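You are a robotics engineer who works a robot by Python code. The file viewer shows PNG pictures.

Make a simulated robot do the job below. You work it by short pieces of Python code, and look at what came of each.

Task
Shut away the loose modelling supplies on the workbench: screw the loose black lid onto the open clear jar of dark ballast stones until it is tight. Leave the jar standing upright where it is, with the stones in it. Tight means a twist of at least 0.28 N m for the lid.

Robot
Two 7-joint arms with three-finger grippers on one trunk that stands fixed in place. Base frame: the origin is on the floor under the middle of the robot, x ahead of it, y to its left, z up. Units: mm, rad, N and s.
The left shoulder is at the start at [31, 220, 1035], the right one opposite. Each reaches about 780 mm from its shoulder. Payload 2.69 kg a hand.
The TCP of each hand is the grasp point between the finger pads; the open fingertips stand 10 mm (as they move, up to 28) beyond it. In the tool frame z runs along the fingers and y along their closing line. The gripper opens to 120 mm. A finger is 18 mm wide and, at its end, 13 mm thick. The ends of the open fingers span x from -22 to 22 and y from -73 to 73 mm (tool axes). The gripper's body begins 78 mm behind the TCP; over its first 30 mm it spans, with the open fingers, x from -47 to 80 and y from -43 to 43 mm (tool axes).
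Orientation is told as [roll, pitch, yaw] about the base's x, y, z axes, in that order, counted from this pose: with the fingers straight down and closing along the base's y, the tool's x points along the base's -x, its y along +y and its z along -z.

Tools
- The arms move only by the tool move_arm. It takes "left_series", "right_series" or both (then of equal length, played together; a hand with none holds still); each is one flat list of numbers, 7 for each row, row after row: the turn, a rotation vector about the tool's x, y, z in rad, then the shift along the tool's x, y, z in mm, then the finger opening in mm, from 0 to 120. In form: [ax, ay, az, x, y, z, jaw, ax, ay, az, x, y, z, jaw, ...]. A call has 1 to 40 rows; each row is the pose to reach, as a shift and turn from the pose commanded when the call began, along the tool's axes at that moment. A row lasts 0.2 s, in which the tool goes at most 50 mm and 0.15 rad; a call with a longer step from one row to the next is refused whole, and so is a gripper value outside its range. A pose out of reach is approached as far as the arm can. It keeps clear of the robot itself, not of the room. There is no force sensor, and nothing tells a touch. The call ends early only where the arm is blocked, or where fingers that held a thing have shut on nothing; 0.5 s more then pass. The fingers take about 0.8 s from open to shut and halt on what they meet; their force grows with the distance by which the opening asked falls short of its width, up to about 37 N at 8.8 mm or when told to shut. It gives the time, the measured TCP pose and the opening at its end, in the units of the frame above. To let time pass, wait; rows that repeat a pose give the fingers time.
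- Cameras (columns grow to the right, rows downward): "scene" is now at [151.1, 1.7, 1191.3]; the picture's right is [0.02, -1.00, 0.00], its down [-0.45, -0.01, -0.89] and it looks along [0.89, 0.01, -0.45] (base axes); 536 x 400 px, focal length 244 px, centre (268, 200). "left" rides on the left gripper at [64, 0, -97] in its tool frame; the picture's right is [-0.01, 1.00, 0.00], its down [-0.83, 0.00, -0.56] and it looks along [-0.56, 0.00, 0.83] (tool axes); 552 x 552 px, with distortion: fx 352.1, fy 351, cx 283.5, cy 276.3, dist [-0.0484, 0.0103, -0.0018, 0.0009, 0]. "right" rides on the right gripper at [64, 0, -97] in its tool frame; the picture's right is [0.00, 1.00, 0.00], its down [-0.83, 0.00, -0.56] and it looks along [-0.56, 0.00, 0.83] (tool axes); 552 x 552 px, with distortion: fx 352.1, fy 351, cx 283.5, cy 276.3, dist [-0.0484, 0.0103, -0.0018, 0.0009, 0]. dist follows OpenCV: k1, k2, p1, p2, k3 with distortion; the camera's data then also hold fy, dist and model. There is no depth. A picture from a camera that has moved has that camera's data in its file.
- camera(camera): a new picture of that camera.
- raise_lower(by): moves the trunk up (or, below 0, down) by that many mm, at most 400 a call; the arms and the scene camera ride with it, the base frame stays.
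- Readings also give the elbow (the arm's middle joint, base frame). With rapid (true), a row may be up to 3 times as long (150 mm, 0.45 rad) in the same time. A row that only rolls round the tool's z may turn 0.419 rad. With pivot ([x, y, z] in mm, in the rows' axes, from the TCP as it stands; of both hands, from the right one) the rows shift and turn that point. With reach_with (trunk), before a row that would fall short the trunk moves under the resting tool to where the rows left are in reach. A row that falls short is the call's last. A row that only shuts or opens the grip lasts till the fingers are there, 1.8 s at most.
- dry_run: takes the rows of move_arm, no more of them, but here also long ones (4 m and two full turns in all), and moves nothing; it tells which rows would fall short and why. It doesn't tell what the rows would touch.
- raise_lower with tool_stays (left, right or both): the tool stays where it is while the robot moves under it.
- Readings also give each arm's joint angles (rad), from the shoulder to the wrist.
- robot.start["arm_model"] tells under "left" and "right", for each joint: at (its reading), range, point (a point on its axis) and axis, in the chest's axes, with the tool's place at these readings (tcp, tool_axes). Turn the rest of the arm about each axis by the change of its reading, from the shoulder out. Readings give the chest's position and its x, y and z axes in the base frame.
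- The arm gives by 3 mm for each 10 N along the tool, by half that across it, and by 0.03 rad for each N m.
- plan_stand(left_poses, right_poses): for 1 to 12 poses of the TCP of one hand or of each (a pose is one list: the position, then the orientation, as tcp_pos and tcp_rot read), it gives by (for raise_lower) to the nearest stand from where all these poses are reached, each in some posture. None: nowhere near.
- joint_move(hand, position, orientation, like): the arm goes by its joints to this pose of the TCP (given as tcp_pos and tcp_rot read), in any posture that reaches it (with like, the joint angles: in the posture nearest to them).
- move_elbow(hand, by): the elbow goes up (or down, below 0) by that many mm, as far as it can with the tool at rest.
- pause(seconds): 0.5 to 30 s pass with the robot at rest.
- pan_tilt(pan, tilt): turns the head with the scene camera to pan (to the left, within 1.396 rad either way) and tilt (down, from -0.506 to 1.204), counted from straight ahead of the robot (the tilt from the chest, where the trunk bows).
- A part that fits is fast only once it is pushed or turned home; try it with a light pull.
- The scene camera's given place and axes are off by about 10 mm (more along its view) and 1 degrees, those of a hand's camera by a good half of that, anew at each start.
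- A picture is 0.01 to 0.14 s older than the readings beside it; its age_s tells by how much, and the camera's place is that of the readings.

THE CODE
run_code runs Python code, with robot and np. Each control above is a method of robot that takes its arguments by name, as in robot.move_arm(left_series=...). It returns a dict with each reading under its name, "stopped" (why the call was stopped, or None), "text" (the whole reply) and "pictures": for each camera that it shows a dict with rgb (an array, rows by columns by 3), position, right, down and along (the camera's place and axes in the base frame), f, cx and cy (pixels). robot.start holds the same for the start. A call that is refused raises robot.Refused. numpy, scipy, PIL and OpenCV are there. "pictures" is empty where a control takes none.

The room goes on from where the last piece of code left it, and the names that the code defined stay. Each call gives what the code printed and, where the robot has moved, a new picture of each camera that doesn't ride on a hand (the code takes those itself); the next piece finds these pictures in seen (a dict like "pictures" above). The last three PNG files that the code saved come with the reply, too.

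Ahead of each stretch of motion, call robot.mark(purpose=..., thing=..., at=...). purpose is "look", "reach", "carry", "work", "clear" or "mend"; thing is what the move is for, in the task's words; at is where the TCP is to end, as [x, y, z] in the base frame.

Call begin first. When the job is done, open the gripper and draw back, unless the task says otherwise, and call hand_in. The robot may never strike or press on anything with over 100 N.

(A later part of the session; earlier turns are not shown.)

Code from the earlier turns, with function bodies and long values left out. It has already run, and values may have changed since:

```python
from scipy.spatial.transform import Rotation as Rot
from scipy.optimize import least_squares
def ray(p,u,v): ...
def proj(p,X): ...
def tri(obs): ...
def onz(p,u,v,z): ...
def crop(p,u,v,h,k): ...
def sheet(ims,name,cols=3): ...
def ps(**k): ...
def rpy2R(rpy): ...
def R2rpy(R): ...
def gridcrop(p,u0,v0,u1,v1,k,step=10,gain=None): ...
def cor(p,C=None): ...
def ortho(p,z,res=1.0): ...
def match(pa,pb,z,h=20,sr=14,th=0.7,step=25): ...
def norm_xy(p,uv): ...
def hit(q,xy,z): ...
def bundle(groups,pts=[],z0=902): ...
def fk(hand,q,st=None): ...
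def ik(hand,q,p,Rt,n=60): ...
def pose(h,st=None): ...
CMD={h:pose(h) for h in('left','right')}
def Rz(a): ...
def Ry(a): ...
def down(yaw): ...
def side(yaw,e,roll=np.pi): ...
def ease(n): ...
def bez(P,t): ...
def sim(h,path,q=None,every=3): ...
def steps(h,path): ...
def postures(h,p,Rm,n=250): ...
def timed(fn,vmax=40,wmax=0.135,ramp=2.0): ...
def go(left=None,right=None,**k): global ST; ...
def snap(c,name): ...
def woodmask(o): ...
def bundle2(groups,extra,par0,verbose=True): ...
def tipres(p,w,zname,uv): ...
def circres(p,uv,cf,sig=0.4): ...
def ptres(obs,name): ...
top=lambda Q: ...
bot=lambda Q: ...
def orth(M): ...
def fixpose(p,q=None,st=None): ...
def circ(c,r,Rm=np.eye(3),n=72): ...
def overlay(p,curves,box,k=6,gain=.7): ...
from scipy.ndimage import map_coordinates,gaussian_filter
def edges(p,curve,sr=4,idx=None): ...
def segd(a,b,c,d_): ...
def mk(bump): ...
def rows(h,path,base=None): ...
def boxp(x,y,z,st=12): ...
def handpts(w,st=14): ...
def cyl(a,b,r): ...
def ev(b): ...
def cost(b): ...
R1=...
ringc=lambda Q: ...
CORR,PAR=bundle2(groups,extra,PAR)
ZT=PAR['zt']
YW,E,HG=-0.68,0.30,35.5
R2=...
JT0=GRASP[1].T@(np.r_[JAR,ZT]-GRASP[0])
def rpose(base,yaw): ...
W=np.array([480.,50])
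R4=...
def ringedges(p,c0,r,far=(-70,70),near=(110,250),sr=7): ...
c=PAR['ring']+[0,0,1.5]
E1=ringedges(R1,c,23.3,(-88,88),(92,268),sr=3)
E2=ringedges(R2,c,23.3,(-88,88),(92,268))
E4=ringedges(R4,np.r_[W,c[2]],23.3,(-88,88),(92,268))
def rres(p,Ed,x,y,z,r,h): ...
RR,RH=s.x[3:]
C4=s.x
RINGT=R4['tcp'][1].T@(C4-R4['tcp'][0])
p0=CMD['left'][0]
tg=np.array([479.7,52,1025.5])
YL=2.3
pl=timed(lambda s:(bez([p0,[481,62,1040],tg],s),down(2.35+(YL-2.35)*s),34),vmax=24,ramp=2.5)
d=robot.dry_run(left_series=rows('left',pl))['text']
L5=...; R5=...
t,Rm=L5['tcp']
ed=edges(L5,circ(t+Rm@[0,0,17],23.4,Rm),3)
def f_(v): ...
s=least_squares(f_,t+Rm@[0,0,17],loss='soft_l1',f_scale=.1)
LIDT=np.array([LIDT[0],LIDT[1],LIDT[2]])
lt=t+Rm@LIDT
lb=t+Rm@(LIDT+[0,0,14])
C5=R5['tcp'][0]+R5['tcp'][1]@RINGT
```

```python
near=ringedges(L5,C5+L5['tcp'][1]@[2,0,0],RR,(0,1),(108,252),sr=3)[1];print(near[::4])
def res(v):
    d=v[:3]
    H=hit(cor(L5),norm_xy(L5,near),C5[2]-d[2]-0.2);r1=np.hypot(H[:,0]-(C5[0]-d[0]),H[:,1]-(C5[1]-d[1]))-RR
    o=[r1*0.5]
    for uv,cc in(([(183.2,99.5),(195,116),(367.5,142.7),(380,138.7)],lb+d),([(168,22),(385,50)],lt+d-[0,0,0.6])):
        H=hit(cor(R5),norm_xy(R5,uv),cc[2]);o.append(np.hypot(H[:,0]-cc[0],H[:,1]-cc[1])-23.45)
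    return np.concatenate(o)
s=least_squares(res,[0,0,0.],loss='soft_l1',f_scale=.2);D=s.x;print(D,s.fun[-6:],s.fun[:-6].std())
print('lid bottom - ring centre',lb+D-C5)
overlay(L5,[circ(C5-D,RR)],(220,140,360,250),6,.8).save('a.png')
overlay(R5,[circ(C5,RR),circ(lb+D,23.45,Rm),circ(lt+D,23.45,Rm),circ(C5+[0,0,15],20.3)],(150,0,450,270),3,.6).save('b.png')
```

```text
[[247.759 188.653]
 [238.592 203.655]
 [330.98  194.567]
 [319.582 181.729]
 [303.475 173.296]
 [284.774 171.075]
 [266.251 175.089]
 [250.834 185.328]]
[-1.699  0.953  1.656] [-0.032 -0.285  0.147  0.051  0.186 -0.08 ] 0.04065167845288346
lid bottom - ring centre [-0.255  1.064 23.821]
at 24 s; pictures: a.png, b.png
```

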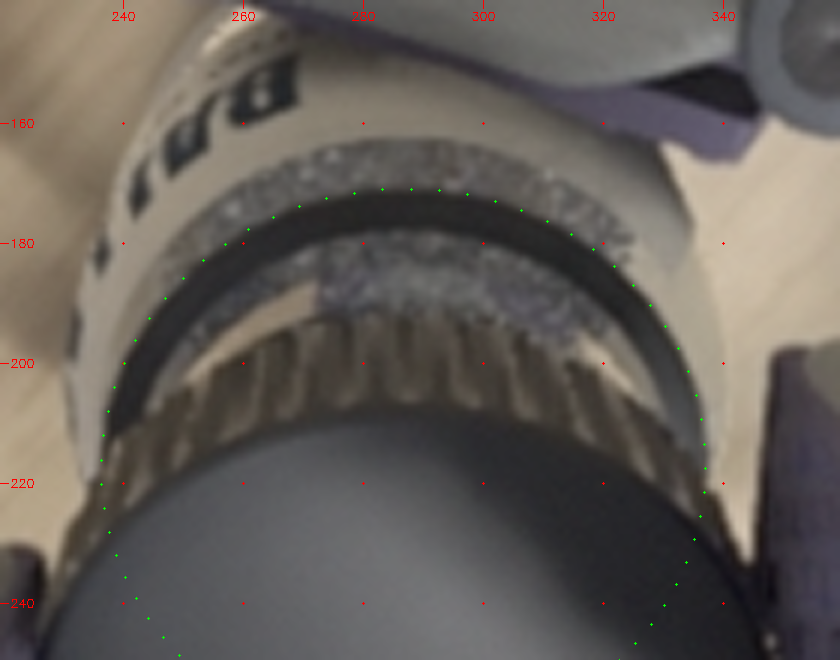

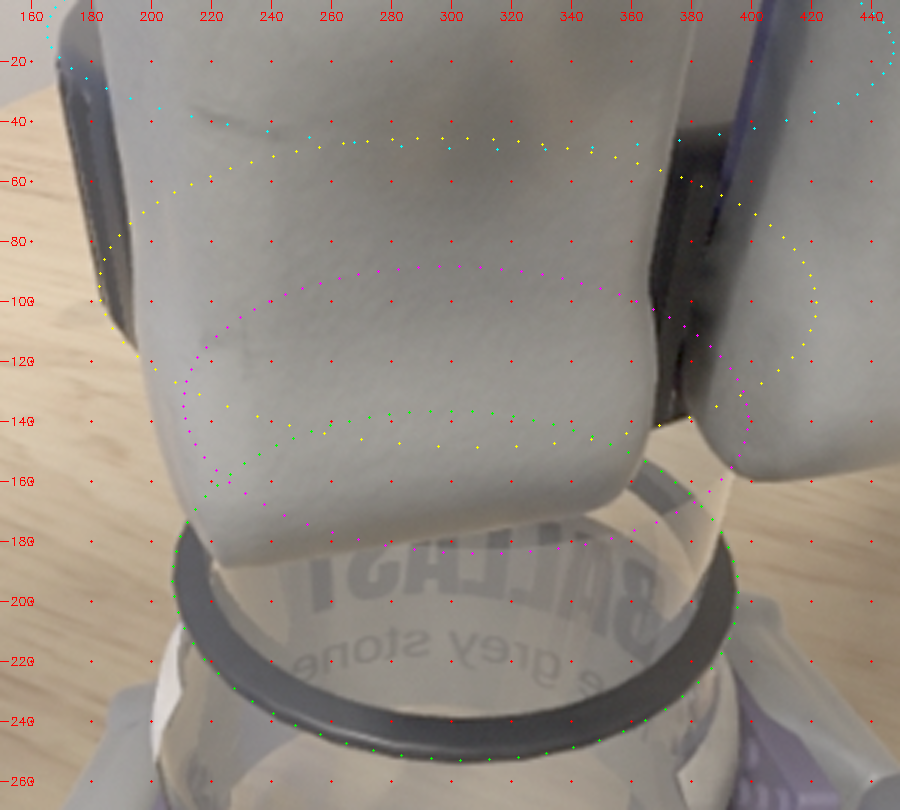

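```python
p0=CMD['left'][0].copy();HOV=p0.copy();tg=p0+[0.25,-1.05,-18.5]
pl=[(np.r_[tg[:2],p0[2]-dz],down(YL),34) for dz in(3,8,13,16.5,18.5)]
robot.mark(purpose='carry',thing='black lid',at=[480,50,1007])
go(left=pl);R6=snap('right','R6');fixpose(R6);L6=snap('left','L6');fixpose(L6)
```

```text
left err [ 0.55 -0.45  3.8 ] [-0.006  0.002 -0.004]
t: 24.8
left_tcp_pos: [480.5, 50.5, 1010.8]
left_tcp_rot: [0.005, 0.003, 2.296]
left_width: 46.3
left_joint angles: [2.667, -0.03, 0.707, 1.005, -0.456, -1.487, 2.899]
left_elbow: [249.7, 192.8, 1227.7]
right_tcp_pos: [474.9, 46.7, 935.3]
right_tcp_rot: [0.0, 1.271, -2.69]
right_width: 53.6
right_joint angles: [2.604, 0.03, 0.749, 2.175, 0.257, 1.079, 2.506]
right_elbow: [263.9, -210.1, 1212.0]
left joints allow a turn about the tool's z of: [6.109, -0.524]
trunk travel left (down, up): [-399.0, 39.0]
chest position: [11.8, 0.6, 1041.5]
chest axes: [[0.9536, 0.0, -0.3012], [0.0, 1.0, 0.0], [0.3012, 0.0, 0.9536]]
head pan, tilt: [0.016, 0.468]
right tcp [474.9  46.7 935.3] from cam [473.626  47.79  935.843] fk [474.595  48.18  936.379] rpy [ 0.     1.271 -2.69 ] [ 0.005  1.272 -2.685] [-0.003  1.271 -2.693]
left tcp [ 480.5   50.5 1010.8] from cam [ 479.017   48.312 1010.421] fk [ 480.08    50.606 1009.446] rpy [0.005 0.003 2.296] [0.003 0.004 2.298] [0.002 0.002 2.297]
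at 25 s; pictures: scene, R6.png, L6.png
```

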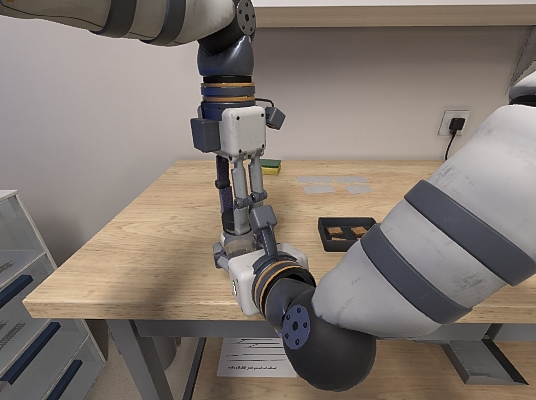

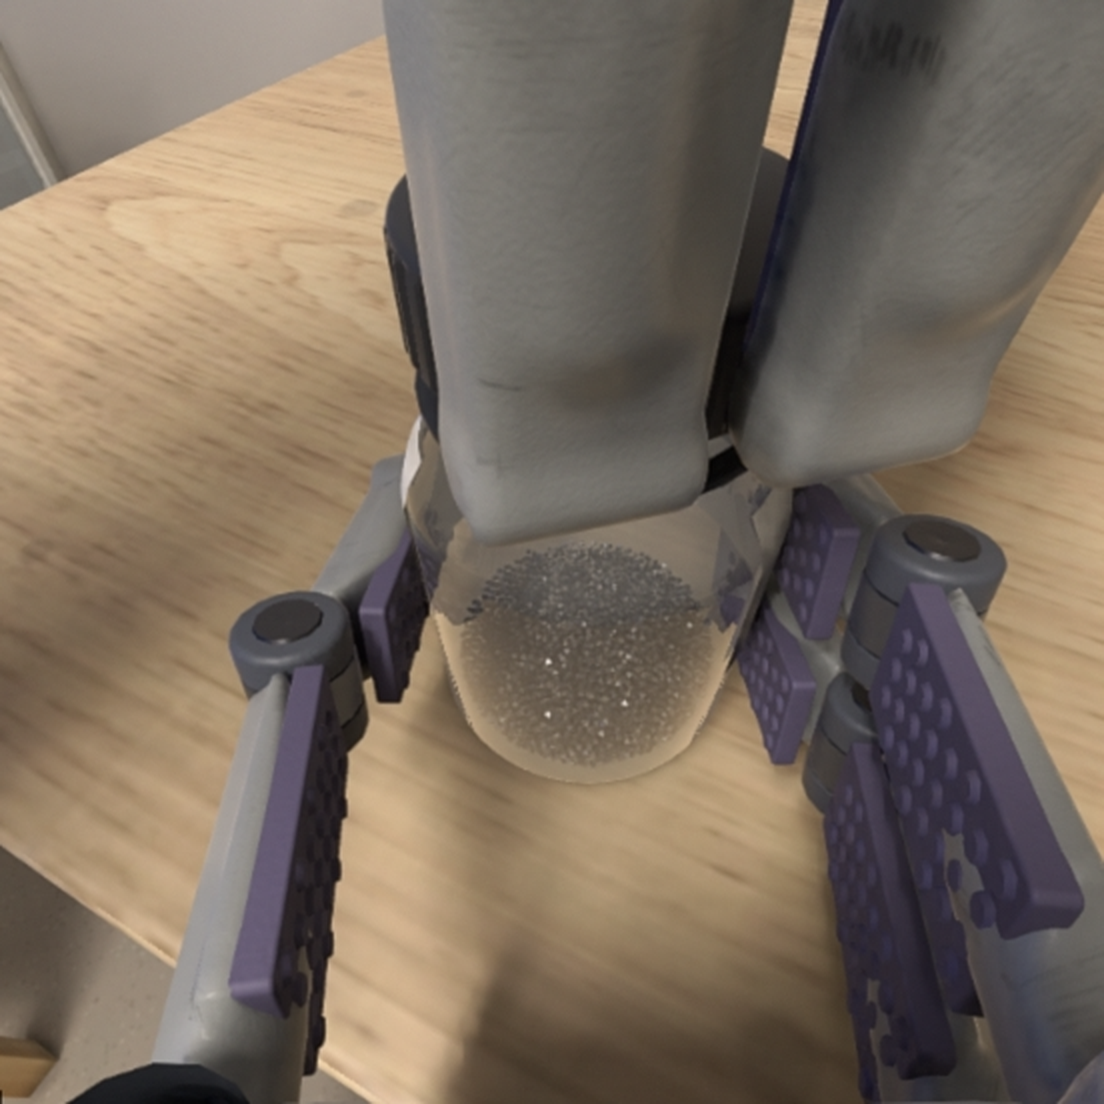

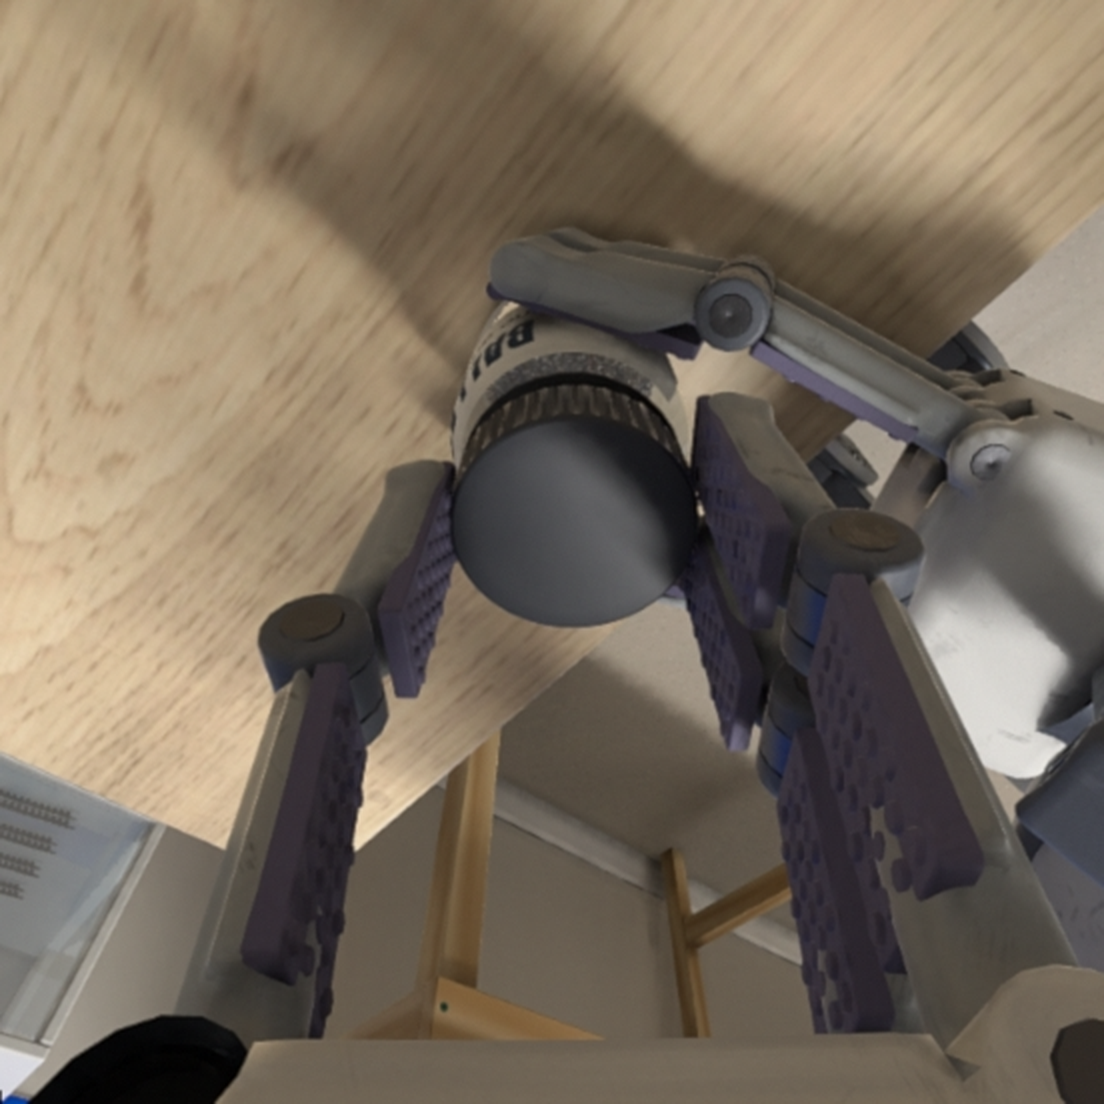

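```python
def turn(dy,w=34,step=0.3,ramp=1.5):
    global YL
    p0=CMD['left'][0].copy();y0=YL
    pl=timed(lambda s:(p0,down(y0+dy*s),w),wmax=step,ramp=ramp)
    d=robot.dry_run(left_series=rows('left',pl))['text'];print(d,len(pl))
    assert 'every row' in d
    r=go(left=pl);YL=y0+dy;return r
robot.mark(purpose='work',thing='black lid',at=[480,50,1007])
turn(-4.5)
R7=snap('right','R7');fixpose(R7);L7=snap('left','L7');fixpose(L7)
```

```text
every row is in reach 17
left err [-0.15  0.35  0.3 ] [-0.001 -0.     0.   ]
t: 29.2
left_tcp_pos: [479.8, 51.3, 1007.3]
left_tcp_rot: [0.001, -0.001, -2.2]
left_width: 46.3
left_joint angles: [2.377, 0.141, 1.381, 1.011, -1.089, -1.737, -1.337]
left_elbow: [290.9, 234.8, 1171.4]
right_tcp_pos: [474.5, 46.7, 936.3]
right_tcp_rot: [-0.01, 1.266, -2.702]
right_width: 53.6
right_joint angles: [2.611, 0.031, 0.752, 2.178, 0.267, 1.077, 2.505]
right_elbow: [263.9, -210.1, 1212.0]
left joints allow a turn about the tool's z of: [1.745, -4.887]
trunk travel left (down, up): [-399.0, 39.0]
chest position: [12.1, 0.6, 1041.0]
chest axes: [[0.9529, 0.0, -0.3031], [0.0, 1.0, 0.0], [0.3031, 0.0, 0.9529]]
head pan, tilt: [0.016, 0.468]
right tcp [474.5  46.7 936.3] from cam [474.353  47.4   936.   ] fk [474.153  47.628 936.628] rpy [-0.01   1.266 -2.702] [-0.009  1.267 -2.704] [-0.01   1.268 -2.704]
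left tcp [ 479.8   51.3 1007.3] from cam [ 480.6     47.956 1007.521] fk [ 479.925   50.01  1007.13 ] rpy [ 0.001 -0.001 -2.2  ] [ 0.001 -0.002 -2.199] [ 0.    -0.004 -2.201]
at 29 s; pictures: scene, R7.png, L7.png
```

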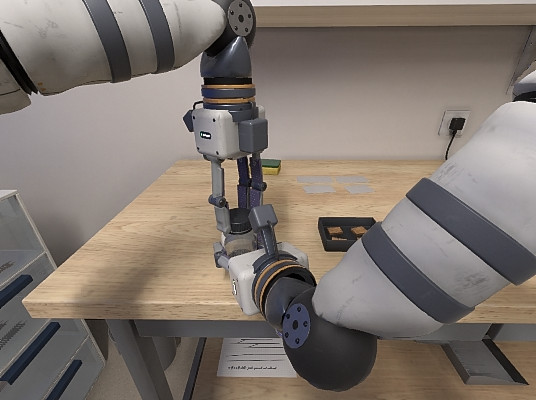

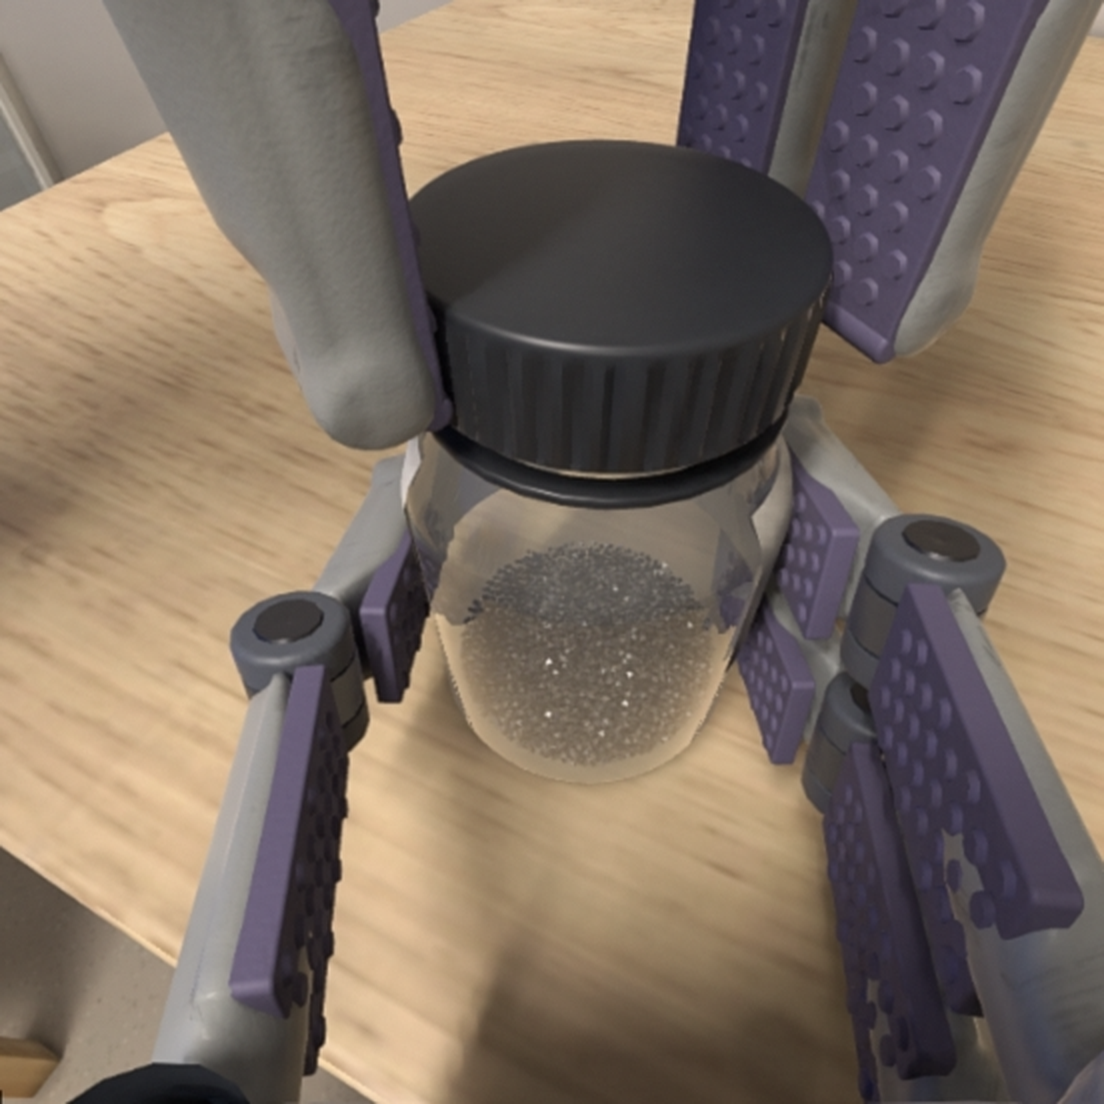

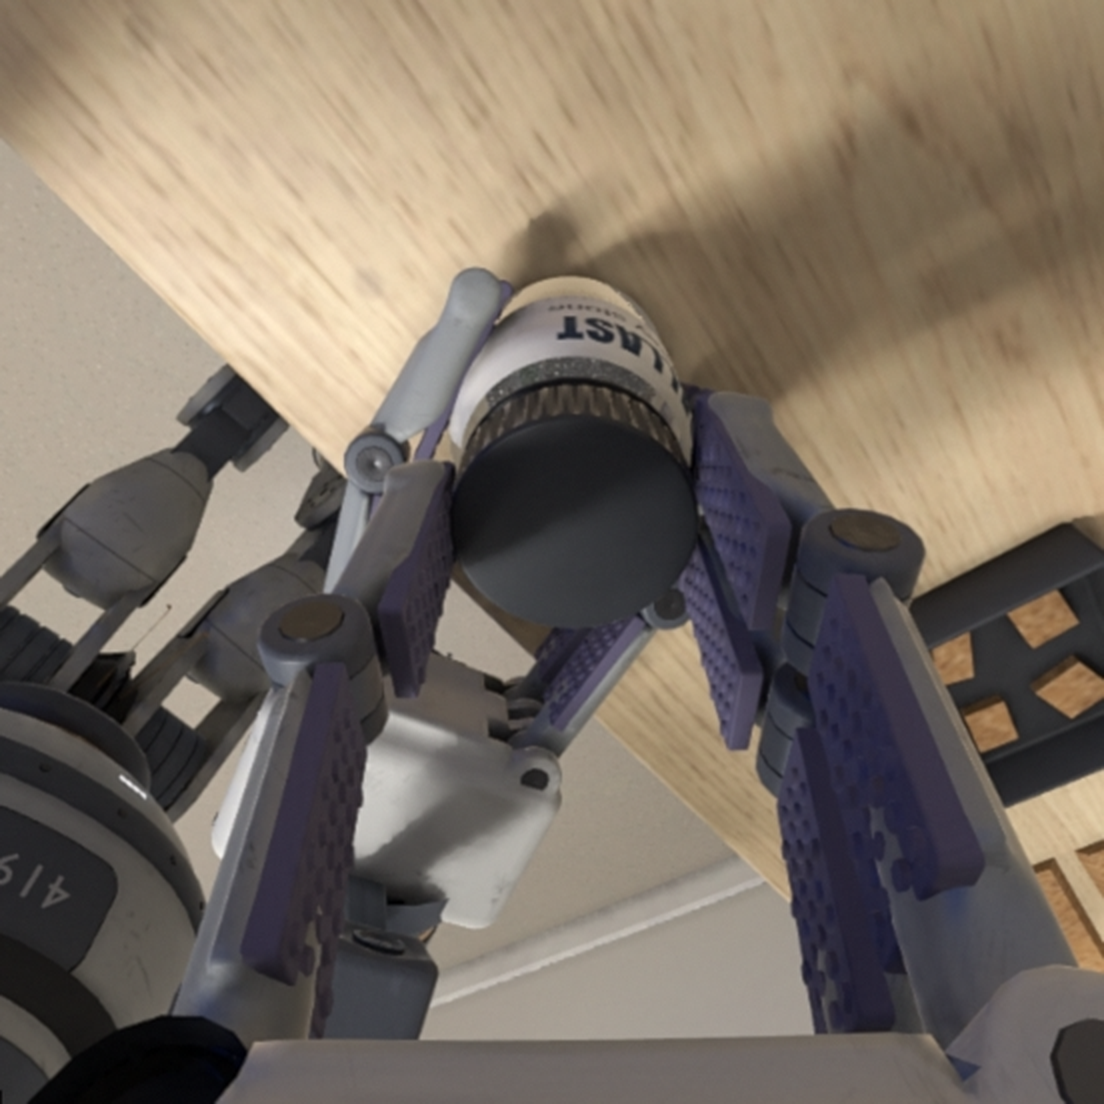

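```python
robot.mark(purpose='work',thing='black lid',at=[480,50,1007])
turn(-0.7,step=0.22)
R8=snap('right','R8');fixpose(R8);L8=snap('left','L8');fixpose(L8)
sheet([gridcrop(p,220,170,360,250,5,gain=.7) for p in(L6,L7,L8)],'a.png',1)
```

```text
every row is in reach 5
left err [-0.55  0.85  0.8 ] [0.003 0.006 0.02 ]
t: 30.6
left_tcp_pos: [479.4, 51.8, 1007.8]
left_tcp_rot: [-0.004, -0.005, -2.88]
left_width: 46.3
left_joint angles: [2.342, 0.141, 1.452, 1.0, -1.15, -1.78, -2.004]
left_elbow: [294.2, 233.1, 1160.8]
right_tcp_pos: [474.0, 46.8, 936.7]
right_tcp_rot: [0.02, 1.276, -2.689]
right_width: 54.0
right_joint angles: [2.611, 0.016, 0.756, 2.178, 0.286, 1.101, 2.503]
right_elbow: [263.7, -207.9, 1213.3]
left joints allow a turn about the tool's z of: [1.047, -5.585]
trunk travel left (down, up): [-399.0, 39.0]
chest position: [12.0, 0.6, 1041.1]
chest axes: [[0.9531, 0.0, -0.3025], [0.0, 1.0, 0.0], [0.3025, 0.0, 0.9531]]
head pan, tilt: [0.016, 0.468]
right tcp [474.   46.8 936.7] from cam [473.637  47.779 936.508] fk [473.592  47.771 937.131] rpy [ 0.02   1.276 -2.689] [ 0.023  1.274 -2.688] [ 0.019  1.275 -2.691]
left tcp [ 479.4   51.8 1007.8] from cam [ 478.794   47.994 1006.149] fk [ 479.631   50.534 1008.093] rpy [-0.004 -0.005 -2.88 ] [-0.004 -0.006 -2.878] [-0.003 -0.006 -2.879]
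at 31 s; pictures: scene, R8.png, L8.png, a.png
```

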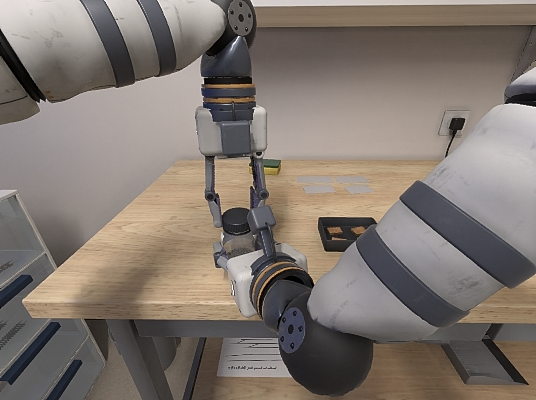

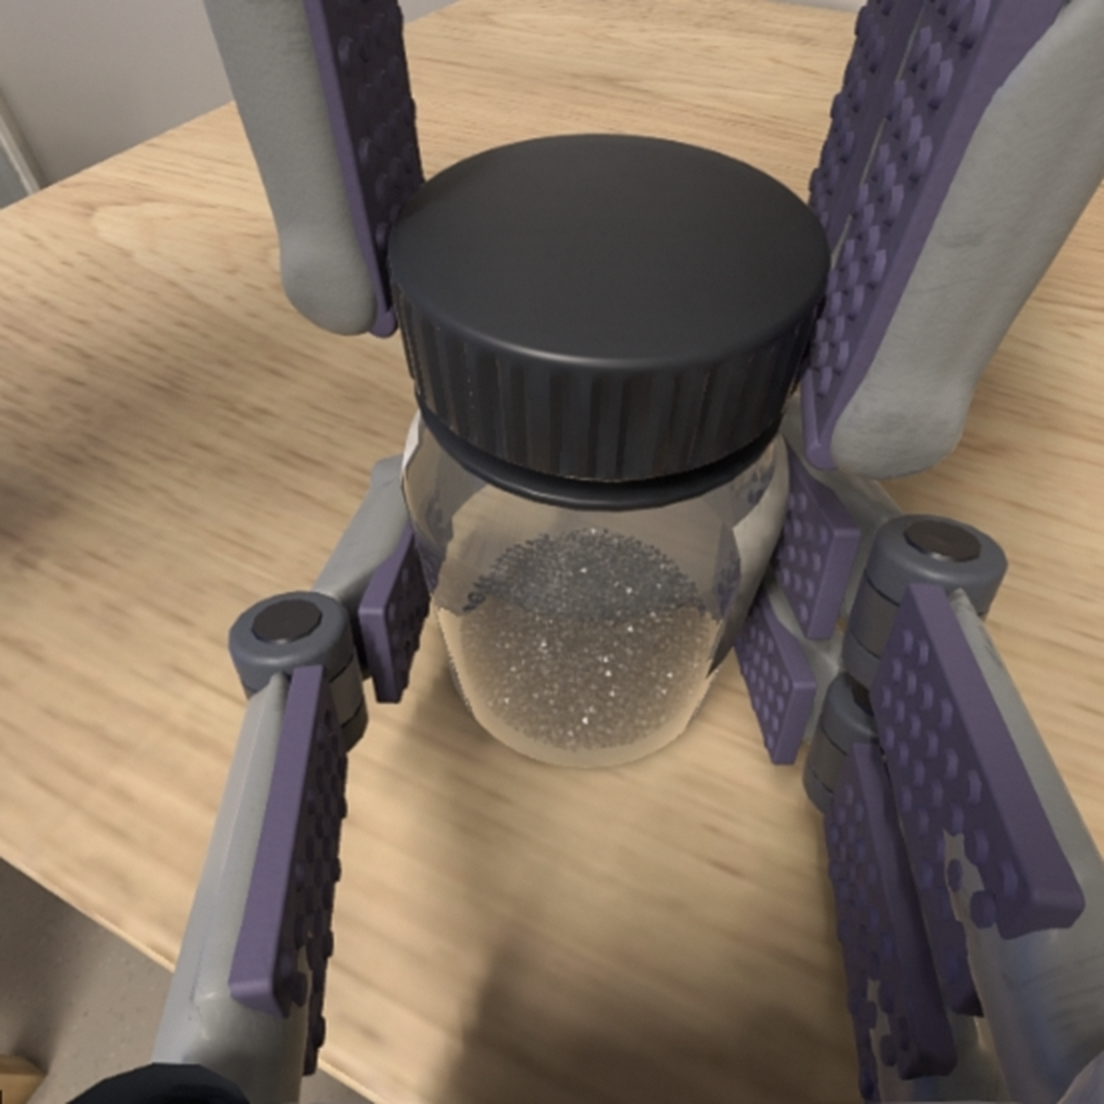

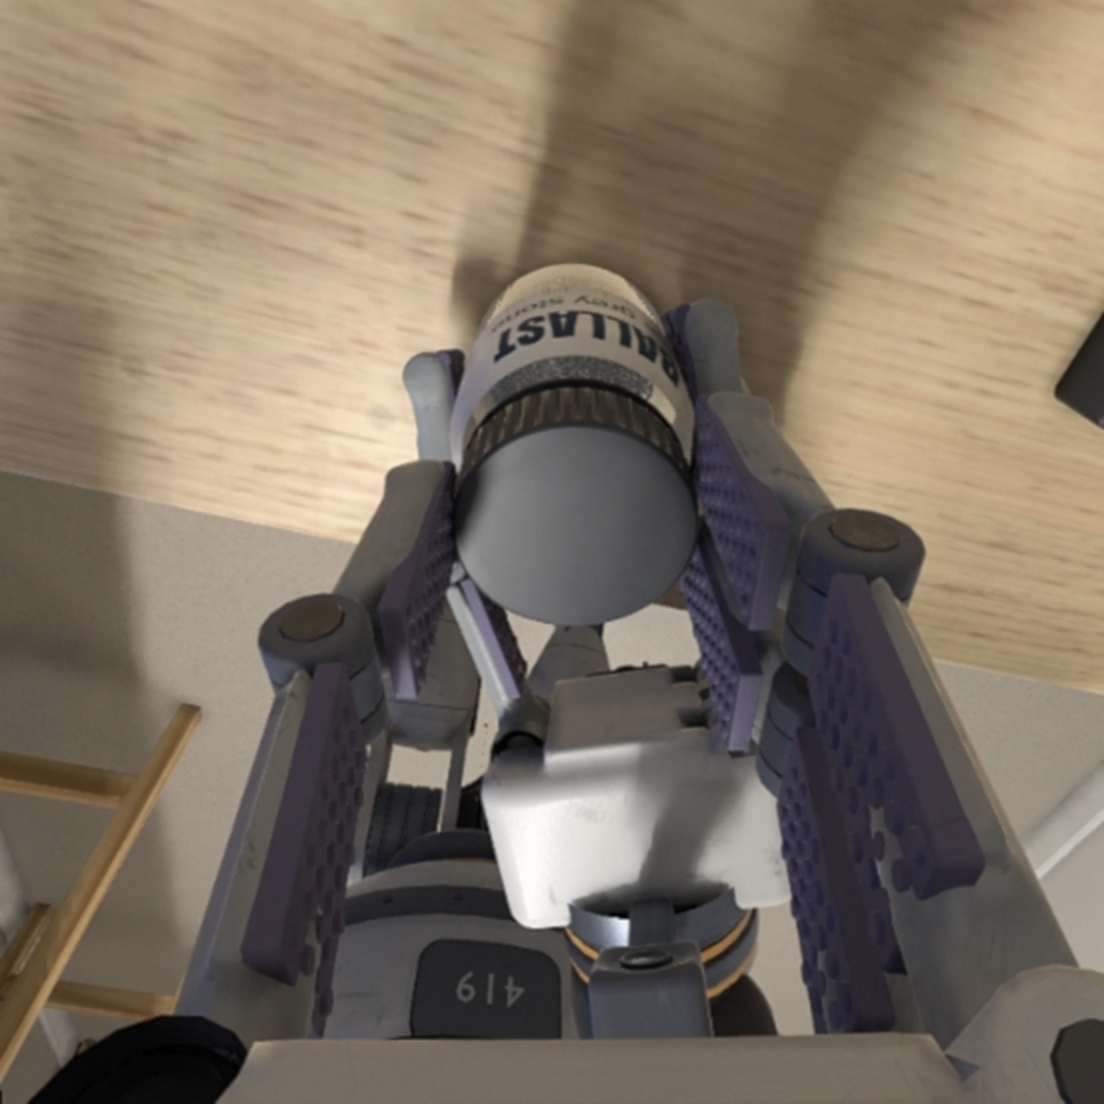

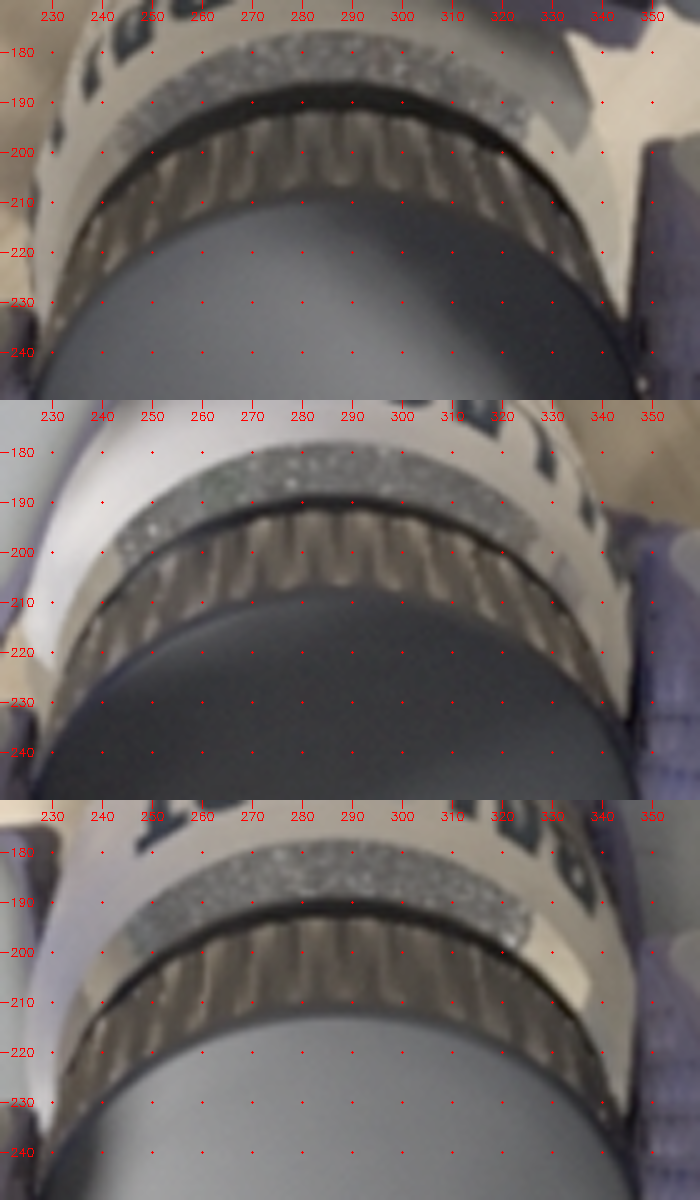

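```python
for n,p in(('R6',R6),('R7',R7),('R8',R8)): print(n,'right hand turned by',Rot.from_matrix(p['tcp'][1]@R5['tcp'][1].T).as_rotvec())
print('left lag',Rot.from_matrix(L8['tcp'][1]@CMD['left'][1].T).as_rotvec(),'before',Rot.from_matrix(L7['tcp'][1]@down(-2.2).T).as_rotvec())
sheet([gridcrop(p,180,55,430,410,3,step=20,gain=.7) for p in(R7,R8)],'a.png',2)
sheet([gridcrop(p,205,300,385,405,5,gain=1.3) for p in(R7,R8)],'b.png',1)
```

```text
R6 right hand turned by [-0.001 -0.001 -0.   ]
R7 right hand turned by [-0.     0.005 -0.005]
R8 right hand turned by [-0.005 -0.007 -0.02 ]
left lag [0.002 0.006 0.021] before [-0.002  0.     0.   ]
at 31 s; pictures: a.png, b.png
```

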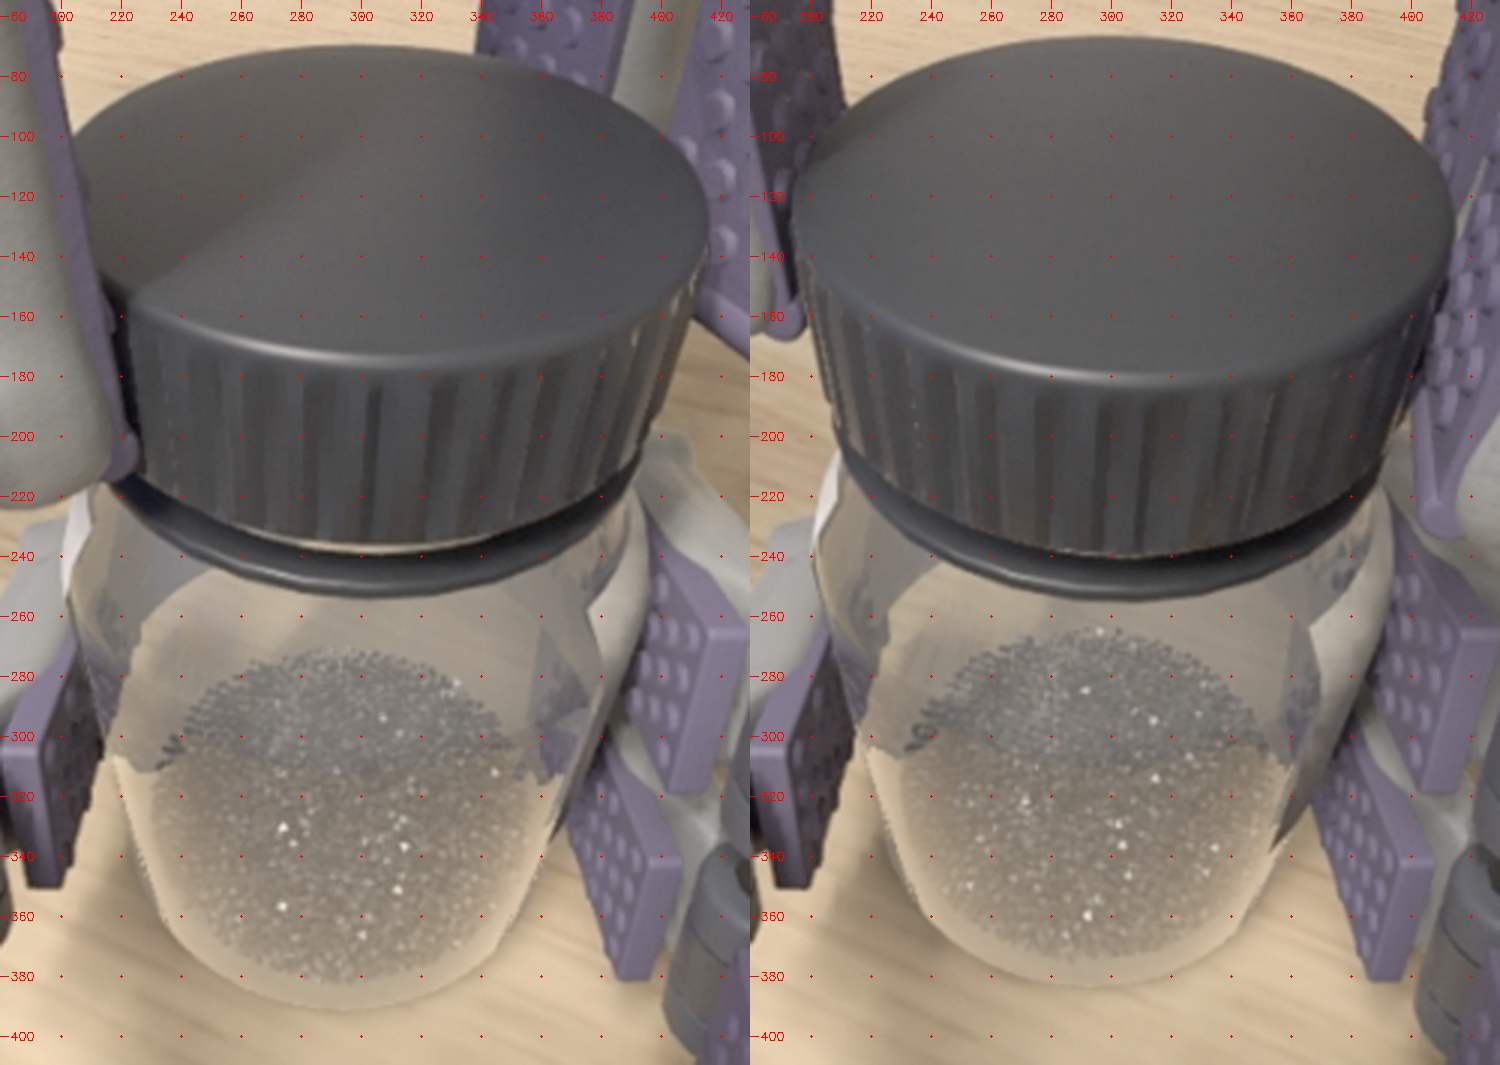

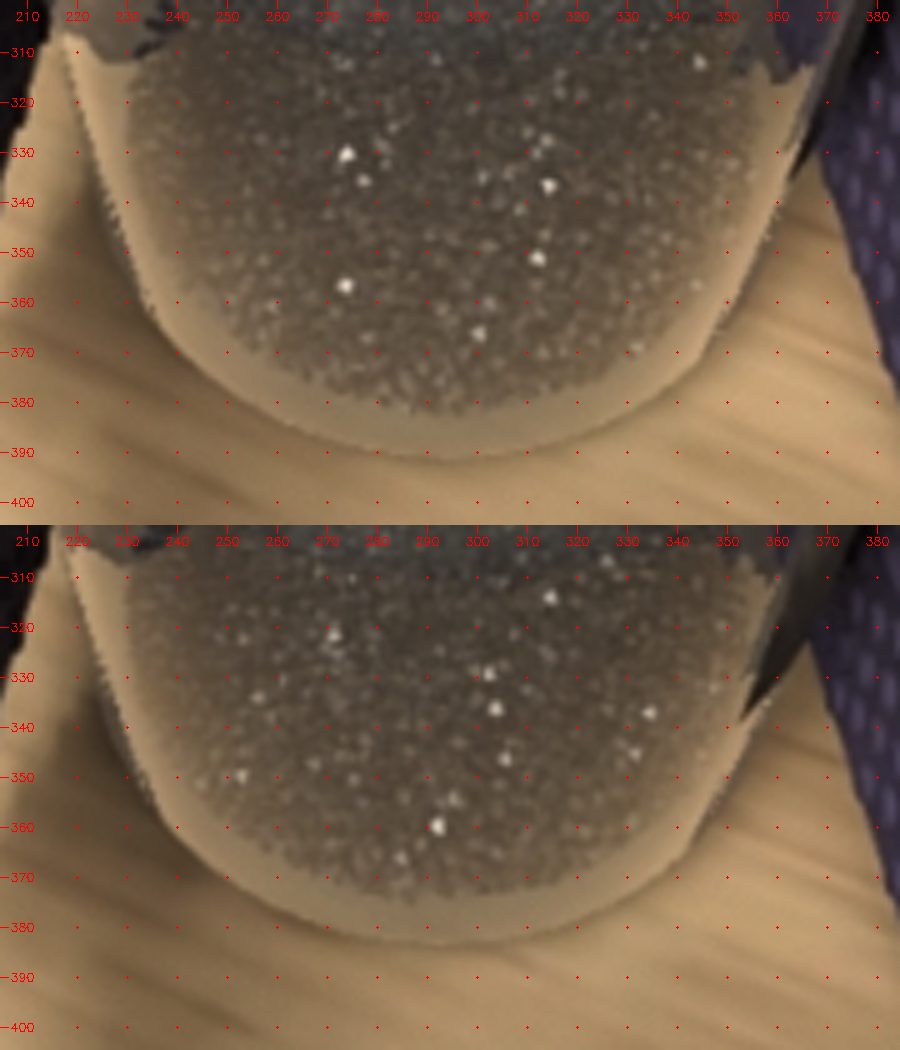

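```python
p0=CMD['left'][0].copy();y0=YL;end=np.array([440,215,1075.])
pl=[(p0,down(y0),64)]+timed(lambda s:(bez([p0,p0+[0,0,60],p0+[-10,30,68],end],s),down(y0),64+26*s),vmax=32)
d=robot.dry_run(left_series=rows('left',pl))['text'];print(d,len(pl),np.array([p[0] for p in pl]).round())
if 'every row' in d:
    robot.mark(purpose='clear',thing='black lid',at=[float(v) for v in end])
    go(left=pl);R9=snap('right','R9');fixpose(R9);L9=snap('left','L9');fixpose(L9)
```

```text
every row is in reach 10 [[ 480.   51. 1007.]
 [ 480.   51. 1014.]
 [ 479.   55. 1036.]
 [ 474.   73. 1059.]
 [ 467.  100. 1068.]
 [ 460.  128. 1072.]
 [ 453.  157. 1074.]
 [ 447.  186. 1075.]
 [ 442.  208. 1075.]
 [ 440.  215. 1075.]]
left err [ 0.2 -0.3  1.9] [-0.005 -0.002 -0.004]
t: 33.4
left_tcp_pos: [440.2, 214.7, 1076.9]
left_tcp_rot: [0.005, 0.001, -2.904]
left_width: 88.1
left_joint angles: [2.602, 0.579, 1.295, 1.271, -1.031, -1.873, -2.213]
left_elbow: [228.1, 356.6, 1202.3]
right_tcp_pos: [474.1, 47.1, 936.5]
right_tcp_rot: [-0.004, 1.27, -2.684]
right_width: 54.0
right_joint angles: [2.604, 0.038, 0.745, 2.178, 0.244, 1.07, 2.505]
right_elbow: [261.7, -212.4, 1217.3]
left joints allow a turn about the tool's z of: [0.873, -5.411]
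trunk travel left (down, up): [-399.0, 39.0]
chest position: [11.6, 0.6, 1041.6]
chest axes: [[0.9536, 0.0, -0.3009], [0.0, 1.0, 0.0], [0.3009, 0.0, 0.9536]]
head pan, tilt: [0.016, 0.468]
right tcp [474.1  47.1 936.5] from cam [473.07   47.402 935.928] fk [474.224  47.419 936.29 ] rpy [-0.004  1.27  -2.684] [ 0.     1.27  -2.681] [-0.001  1.27  -2.682]
left tcp [ 440.2  214.7 1076.9] from cam [ 438.917  212.427 1075.477] fk [ 439.256  214.156 1076.312] rpy [ 0.005  0.001 -2.904] [ 0.007  0.003 -2.904] [ 0.006  0.001 -2.906]
at 33 s; pictures: scene, R9.png, L9.png
```

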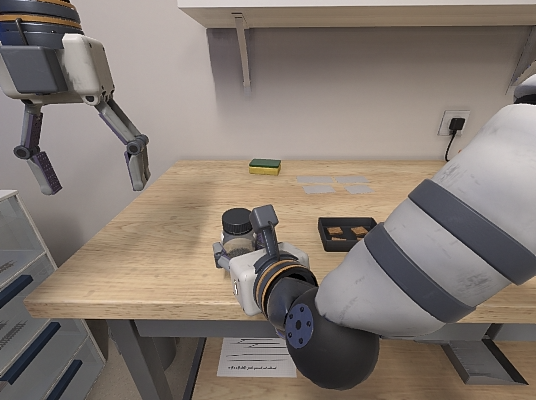

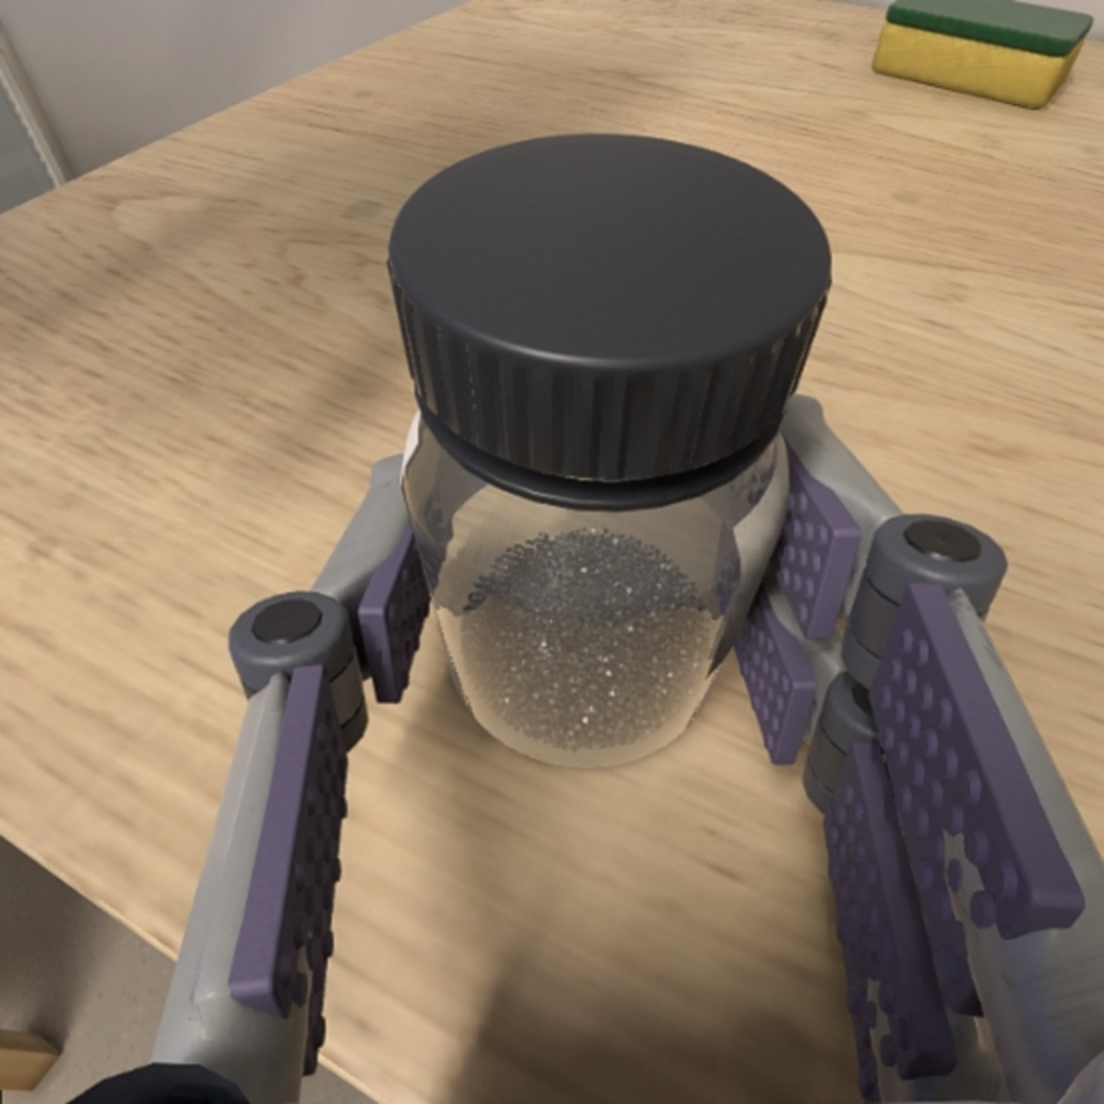

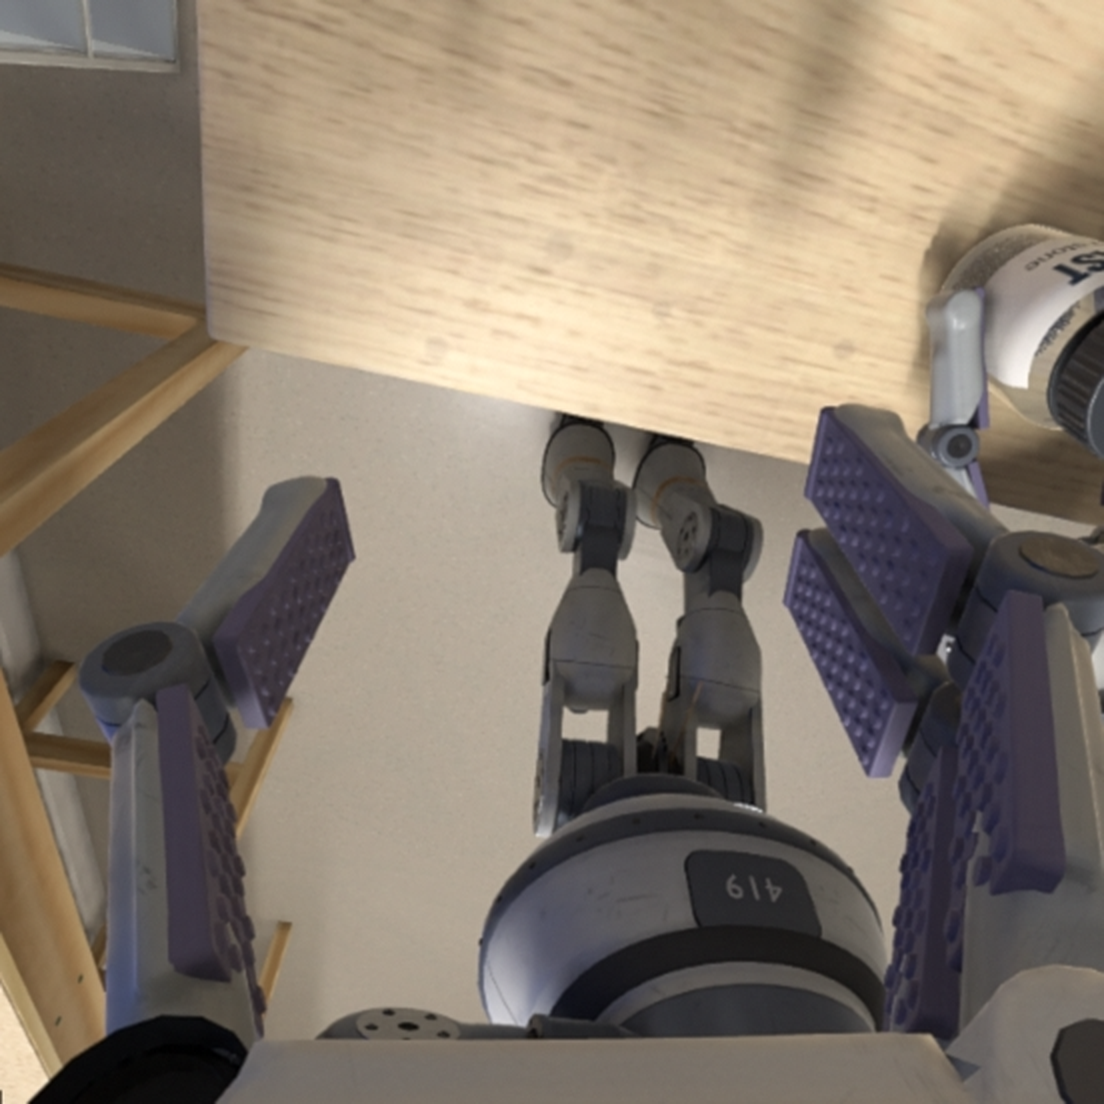

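```python
def tool_view(p):
    q=cor(p);t,Rm=p['tcp'];F=Rm@side(0,E).T   # level frame riding with the tool, origin at TCP
    q=dict(q);q['position']=F.T@(q['position']-t)
    for k in('right','down','along'): q[k]=F.T@q[k]
    return q,F
def cres(q,uv,c,n,r):
    xy=norm_xy(q,uv);d=xy[:,:1]*q['right']+xy[:,1:]*q['down']+q['along']
    H=q['position']+d*(((c-q['position'])@n)/(d@n))[:,None];return np.linalg.norm(H-c,axis=1)-r
def vedge(p,us,vs,sr=5,sign=1):
    g=gaussian_filter(p['rgb'].astype(float).mean(2),(.6,1.2));o=[]
    for u,v in zip(us,vs):
        s=np.arange(v-sr,v+sr,.1);o.append((u,s[(sign*np.gradient(map_coordinates(g,[s,0*s+u],order=3))).argmax()]))
    return np.array(o)
q7,F7=tool_view(R7);q9,F9=tool_view(R9);c7=side(0,E)@RINGT;up=np.array([0,0,1.])
ob={}
for k,p,dv in(('7',R7,0),('9',R9,1)):
    ob[k]=dict(top=np.r_[vedge(p,[230,250,275,300,325],np.array([84,77,71.5,70,71])-3*dv,4,-1),[[415.8,133]] if k=='7' else [[415,131],[194,127]]],
               ring=vedge(p,[250,270,290,310,330,350],[243,250,253,254,252,246],4,1))
ob['7']['base']=[(294,391.3),(270,388),(320,387),(250,377),(335,379.5)];ob['9']['base']=[(294,383.3),(270,380),(320,378.7),(250,369.5),(335,371)]
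ob['7']['bev']=[(300,173.7)];ob['9']['bev']=[(300,180.7)]
ht=least_squares(lambda v:cres(q7,ob['7']['top'],c7+up*v[0],up,v[1]),[19,23.4]).x
hb=least_squares(lambda v:cres(q7,ob['7']['base'],c7+up*(ZT+1-C5[2]),up,v[0]),[25]).x
hv=least_squares(lambda v:cres(q7,ob['7']['bev'],c7+up*ht[0],up,v[0]),[23]).x
print(ht,hb,hv)
def f_(v):
    n=np.r_[v[3:],1];n/=np.linalg.norm(n);c=v[:3];o=ob['9']
    return np.r_[cres(q9,o['top'],c+n*ht[0],n,ht[1]),cres(q9,o['ring'],c-n*RH,n,RR),cres(q9,o['base'],c+n*(ZT+1-C5[2]),n,hb[0]),2*cres(q9,o['bev'],c+n*ht[0],n,hv[0])]
s=least_squares(f_,np.r_[c7,0,0]);n9=np.r_[s.x[3:],1];n9/=np.linalg.norm(n9)
b7=c7+up*(ZT-C5[2]);b9=s.x[:3]+n9*(ZT-C5[2]);print(c7,s.x,s.fun.std(),'base',b7,b9)
JT9=JT0+side(0,E).T@(b9-b7);print(JT0,JT9)
```

```text
[18.637 22.899] [25.03] [22.452]
[ 5.686 -0.026 37.187] [ 6.082  0.216 37.098 -0.042  0.005] 0.19708283483285313 base [  5.686  -0.026 -38.082] [  9.258  -0.166 -38.103]
[-35.071  -1.112  17.458] [-34.036  -0.972  20.876]
at 33 s; pictures: none, as the robot has not moved
```

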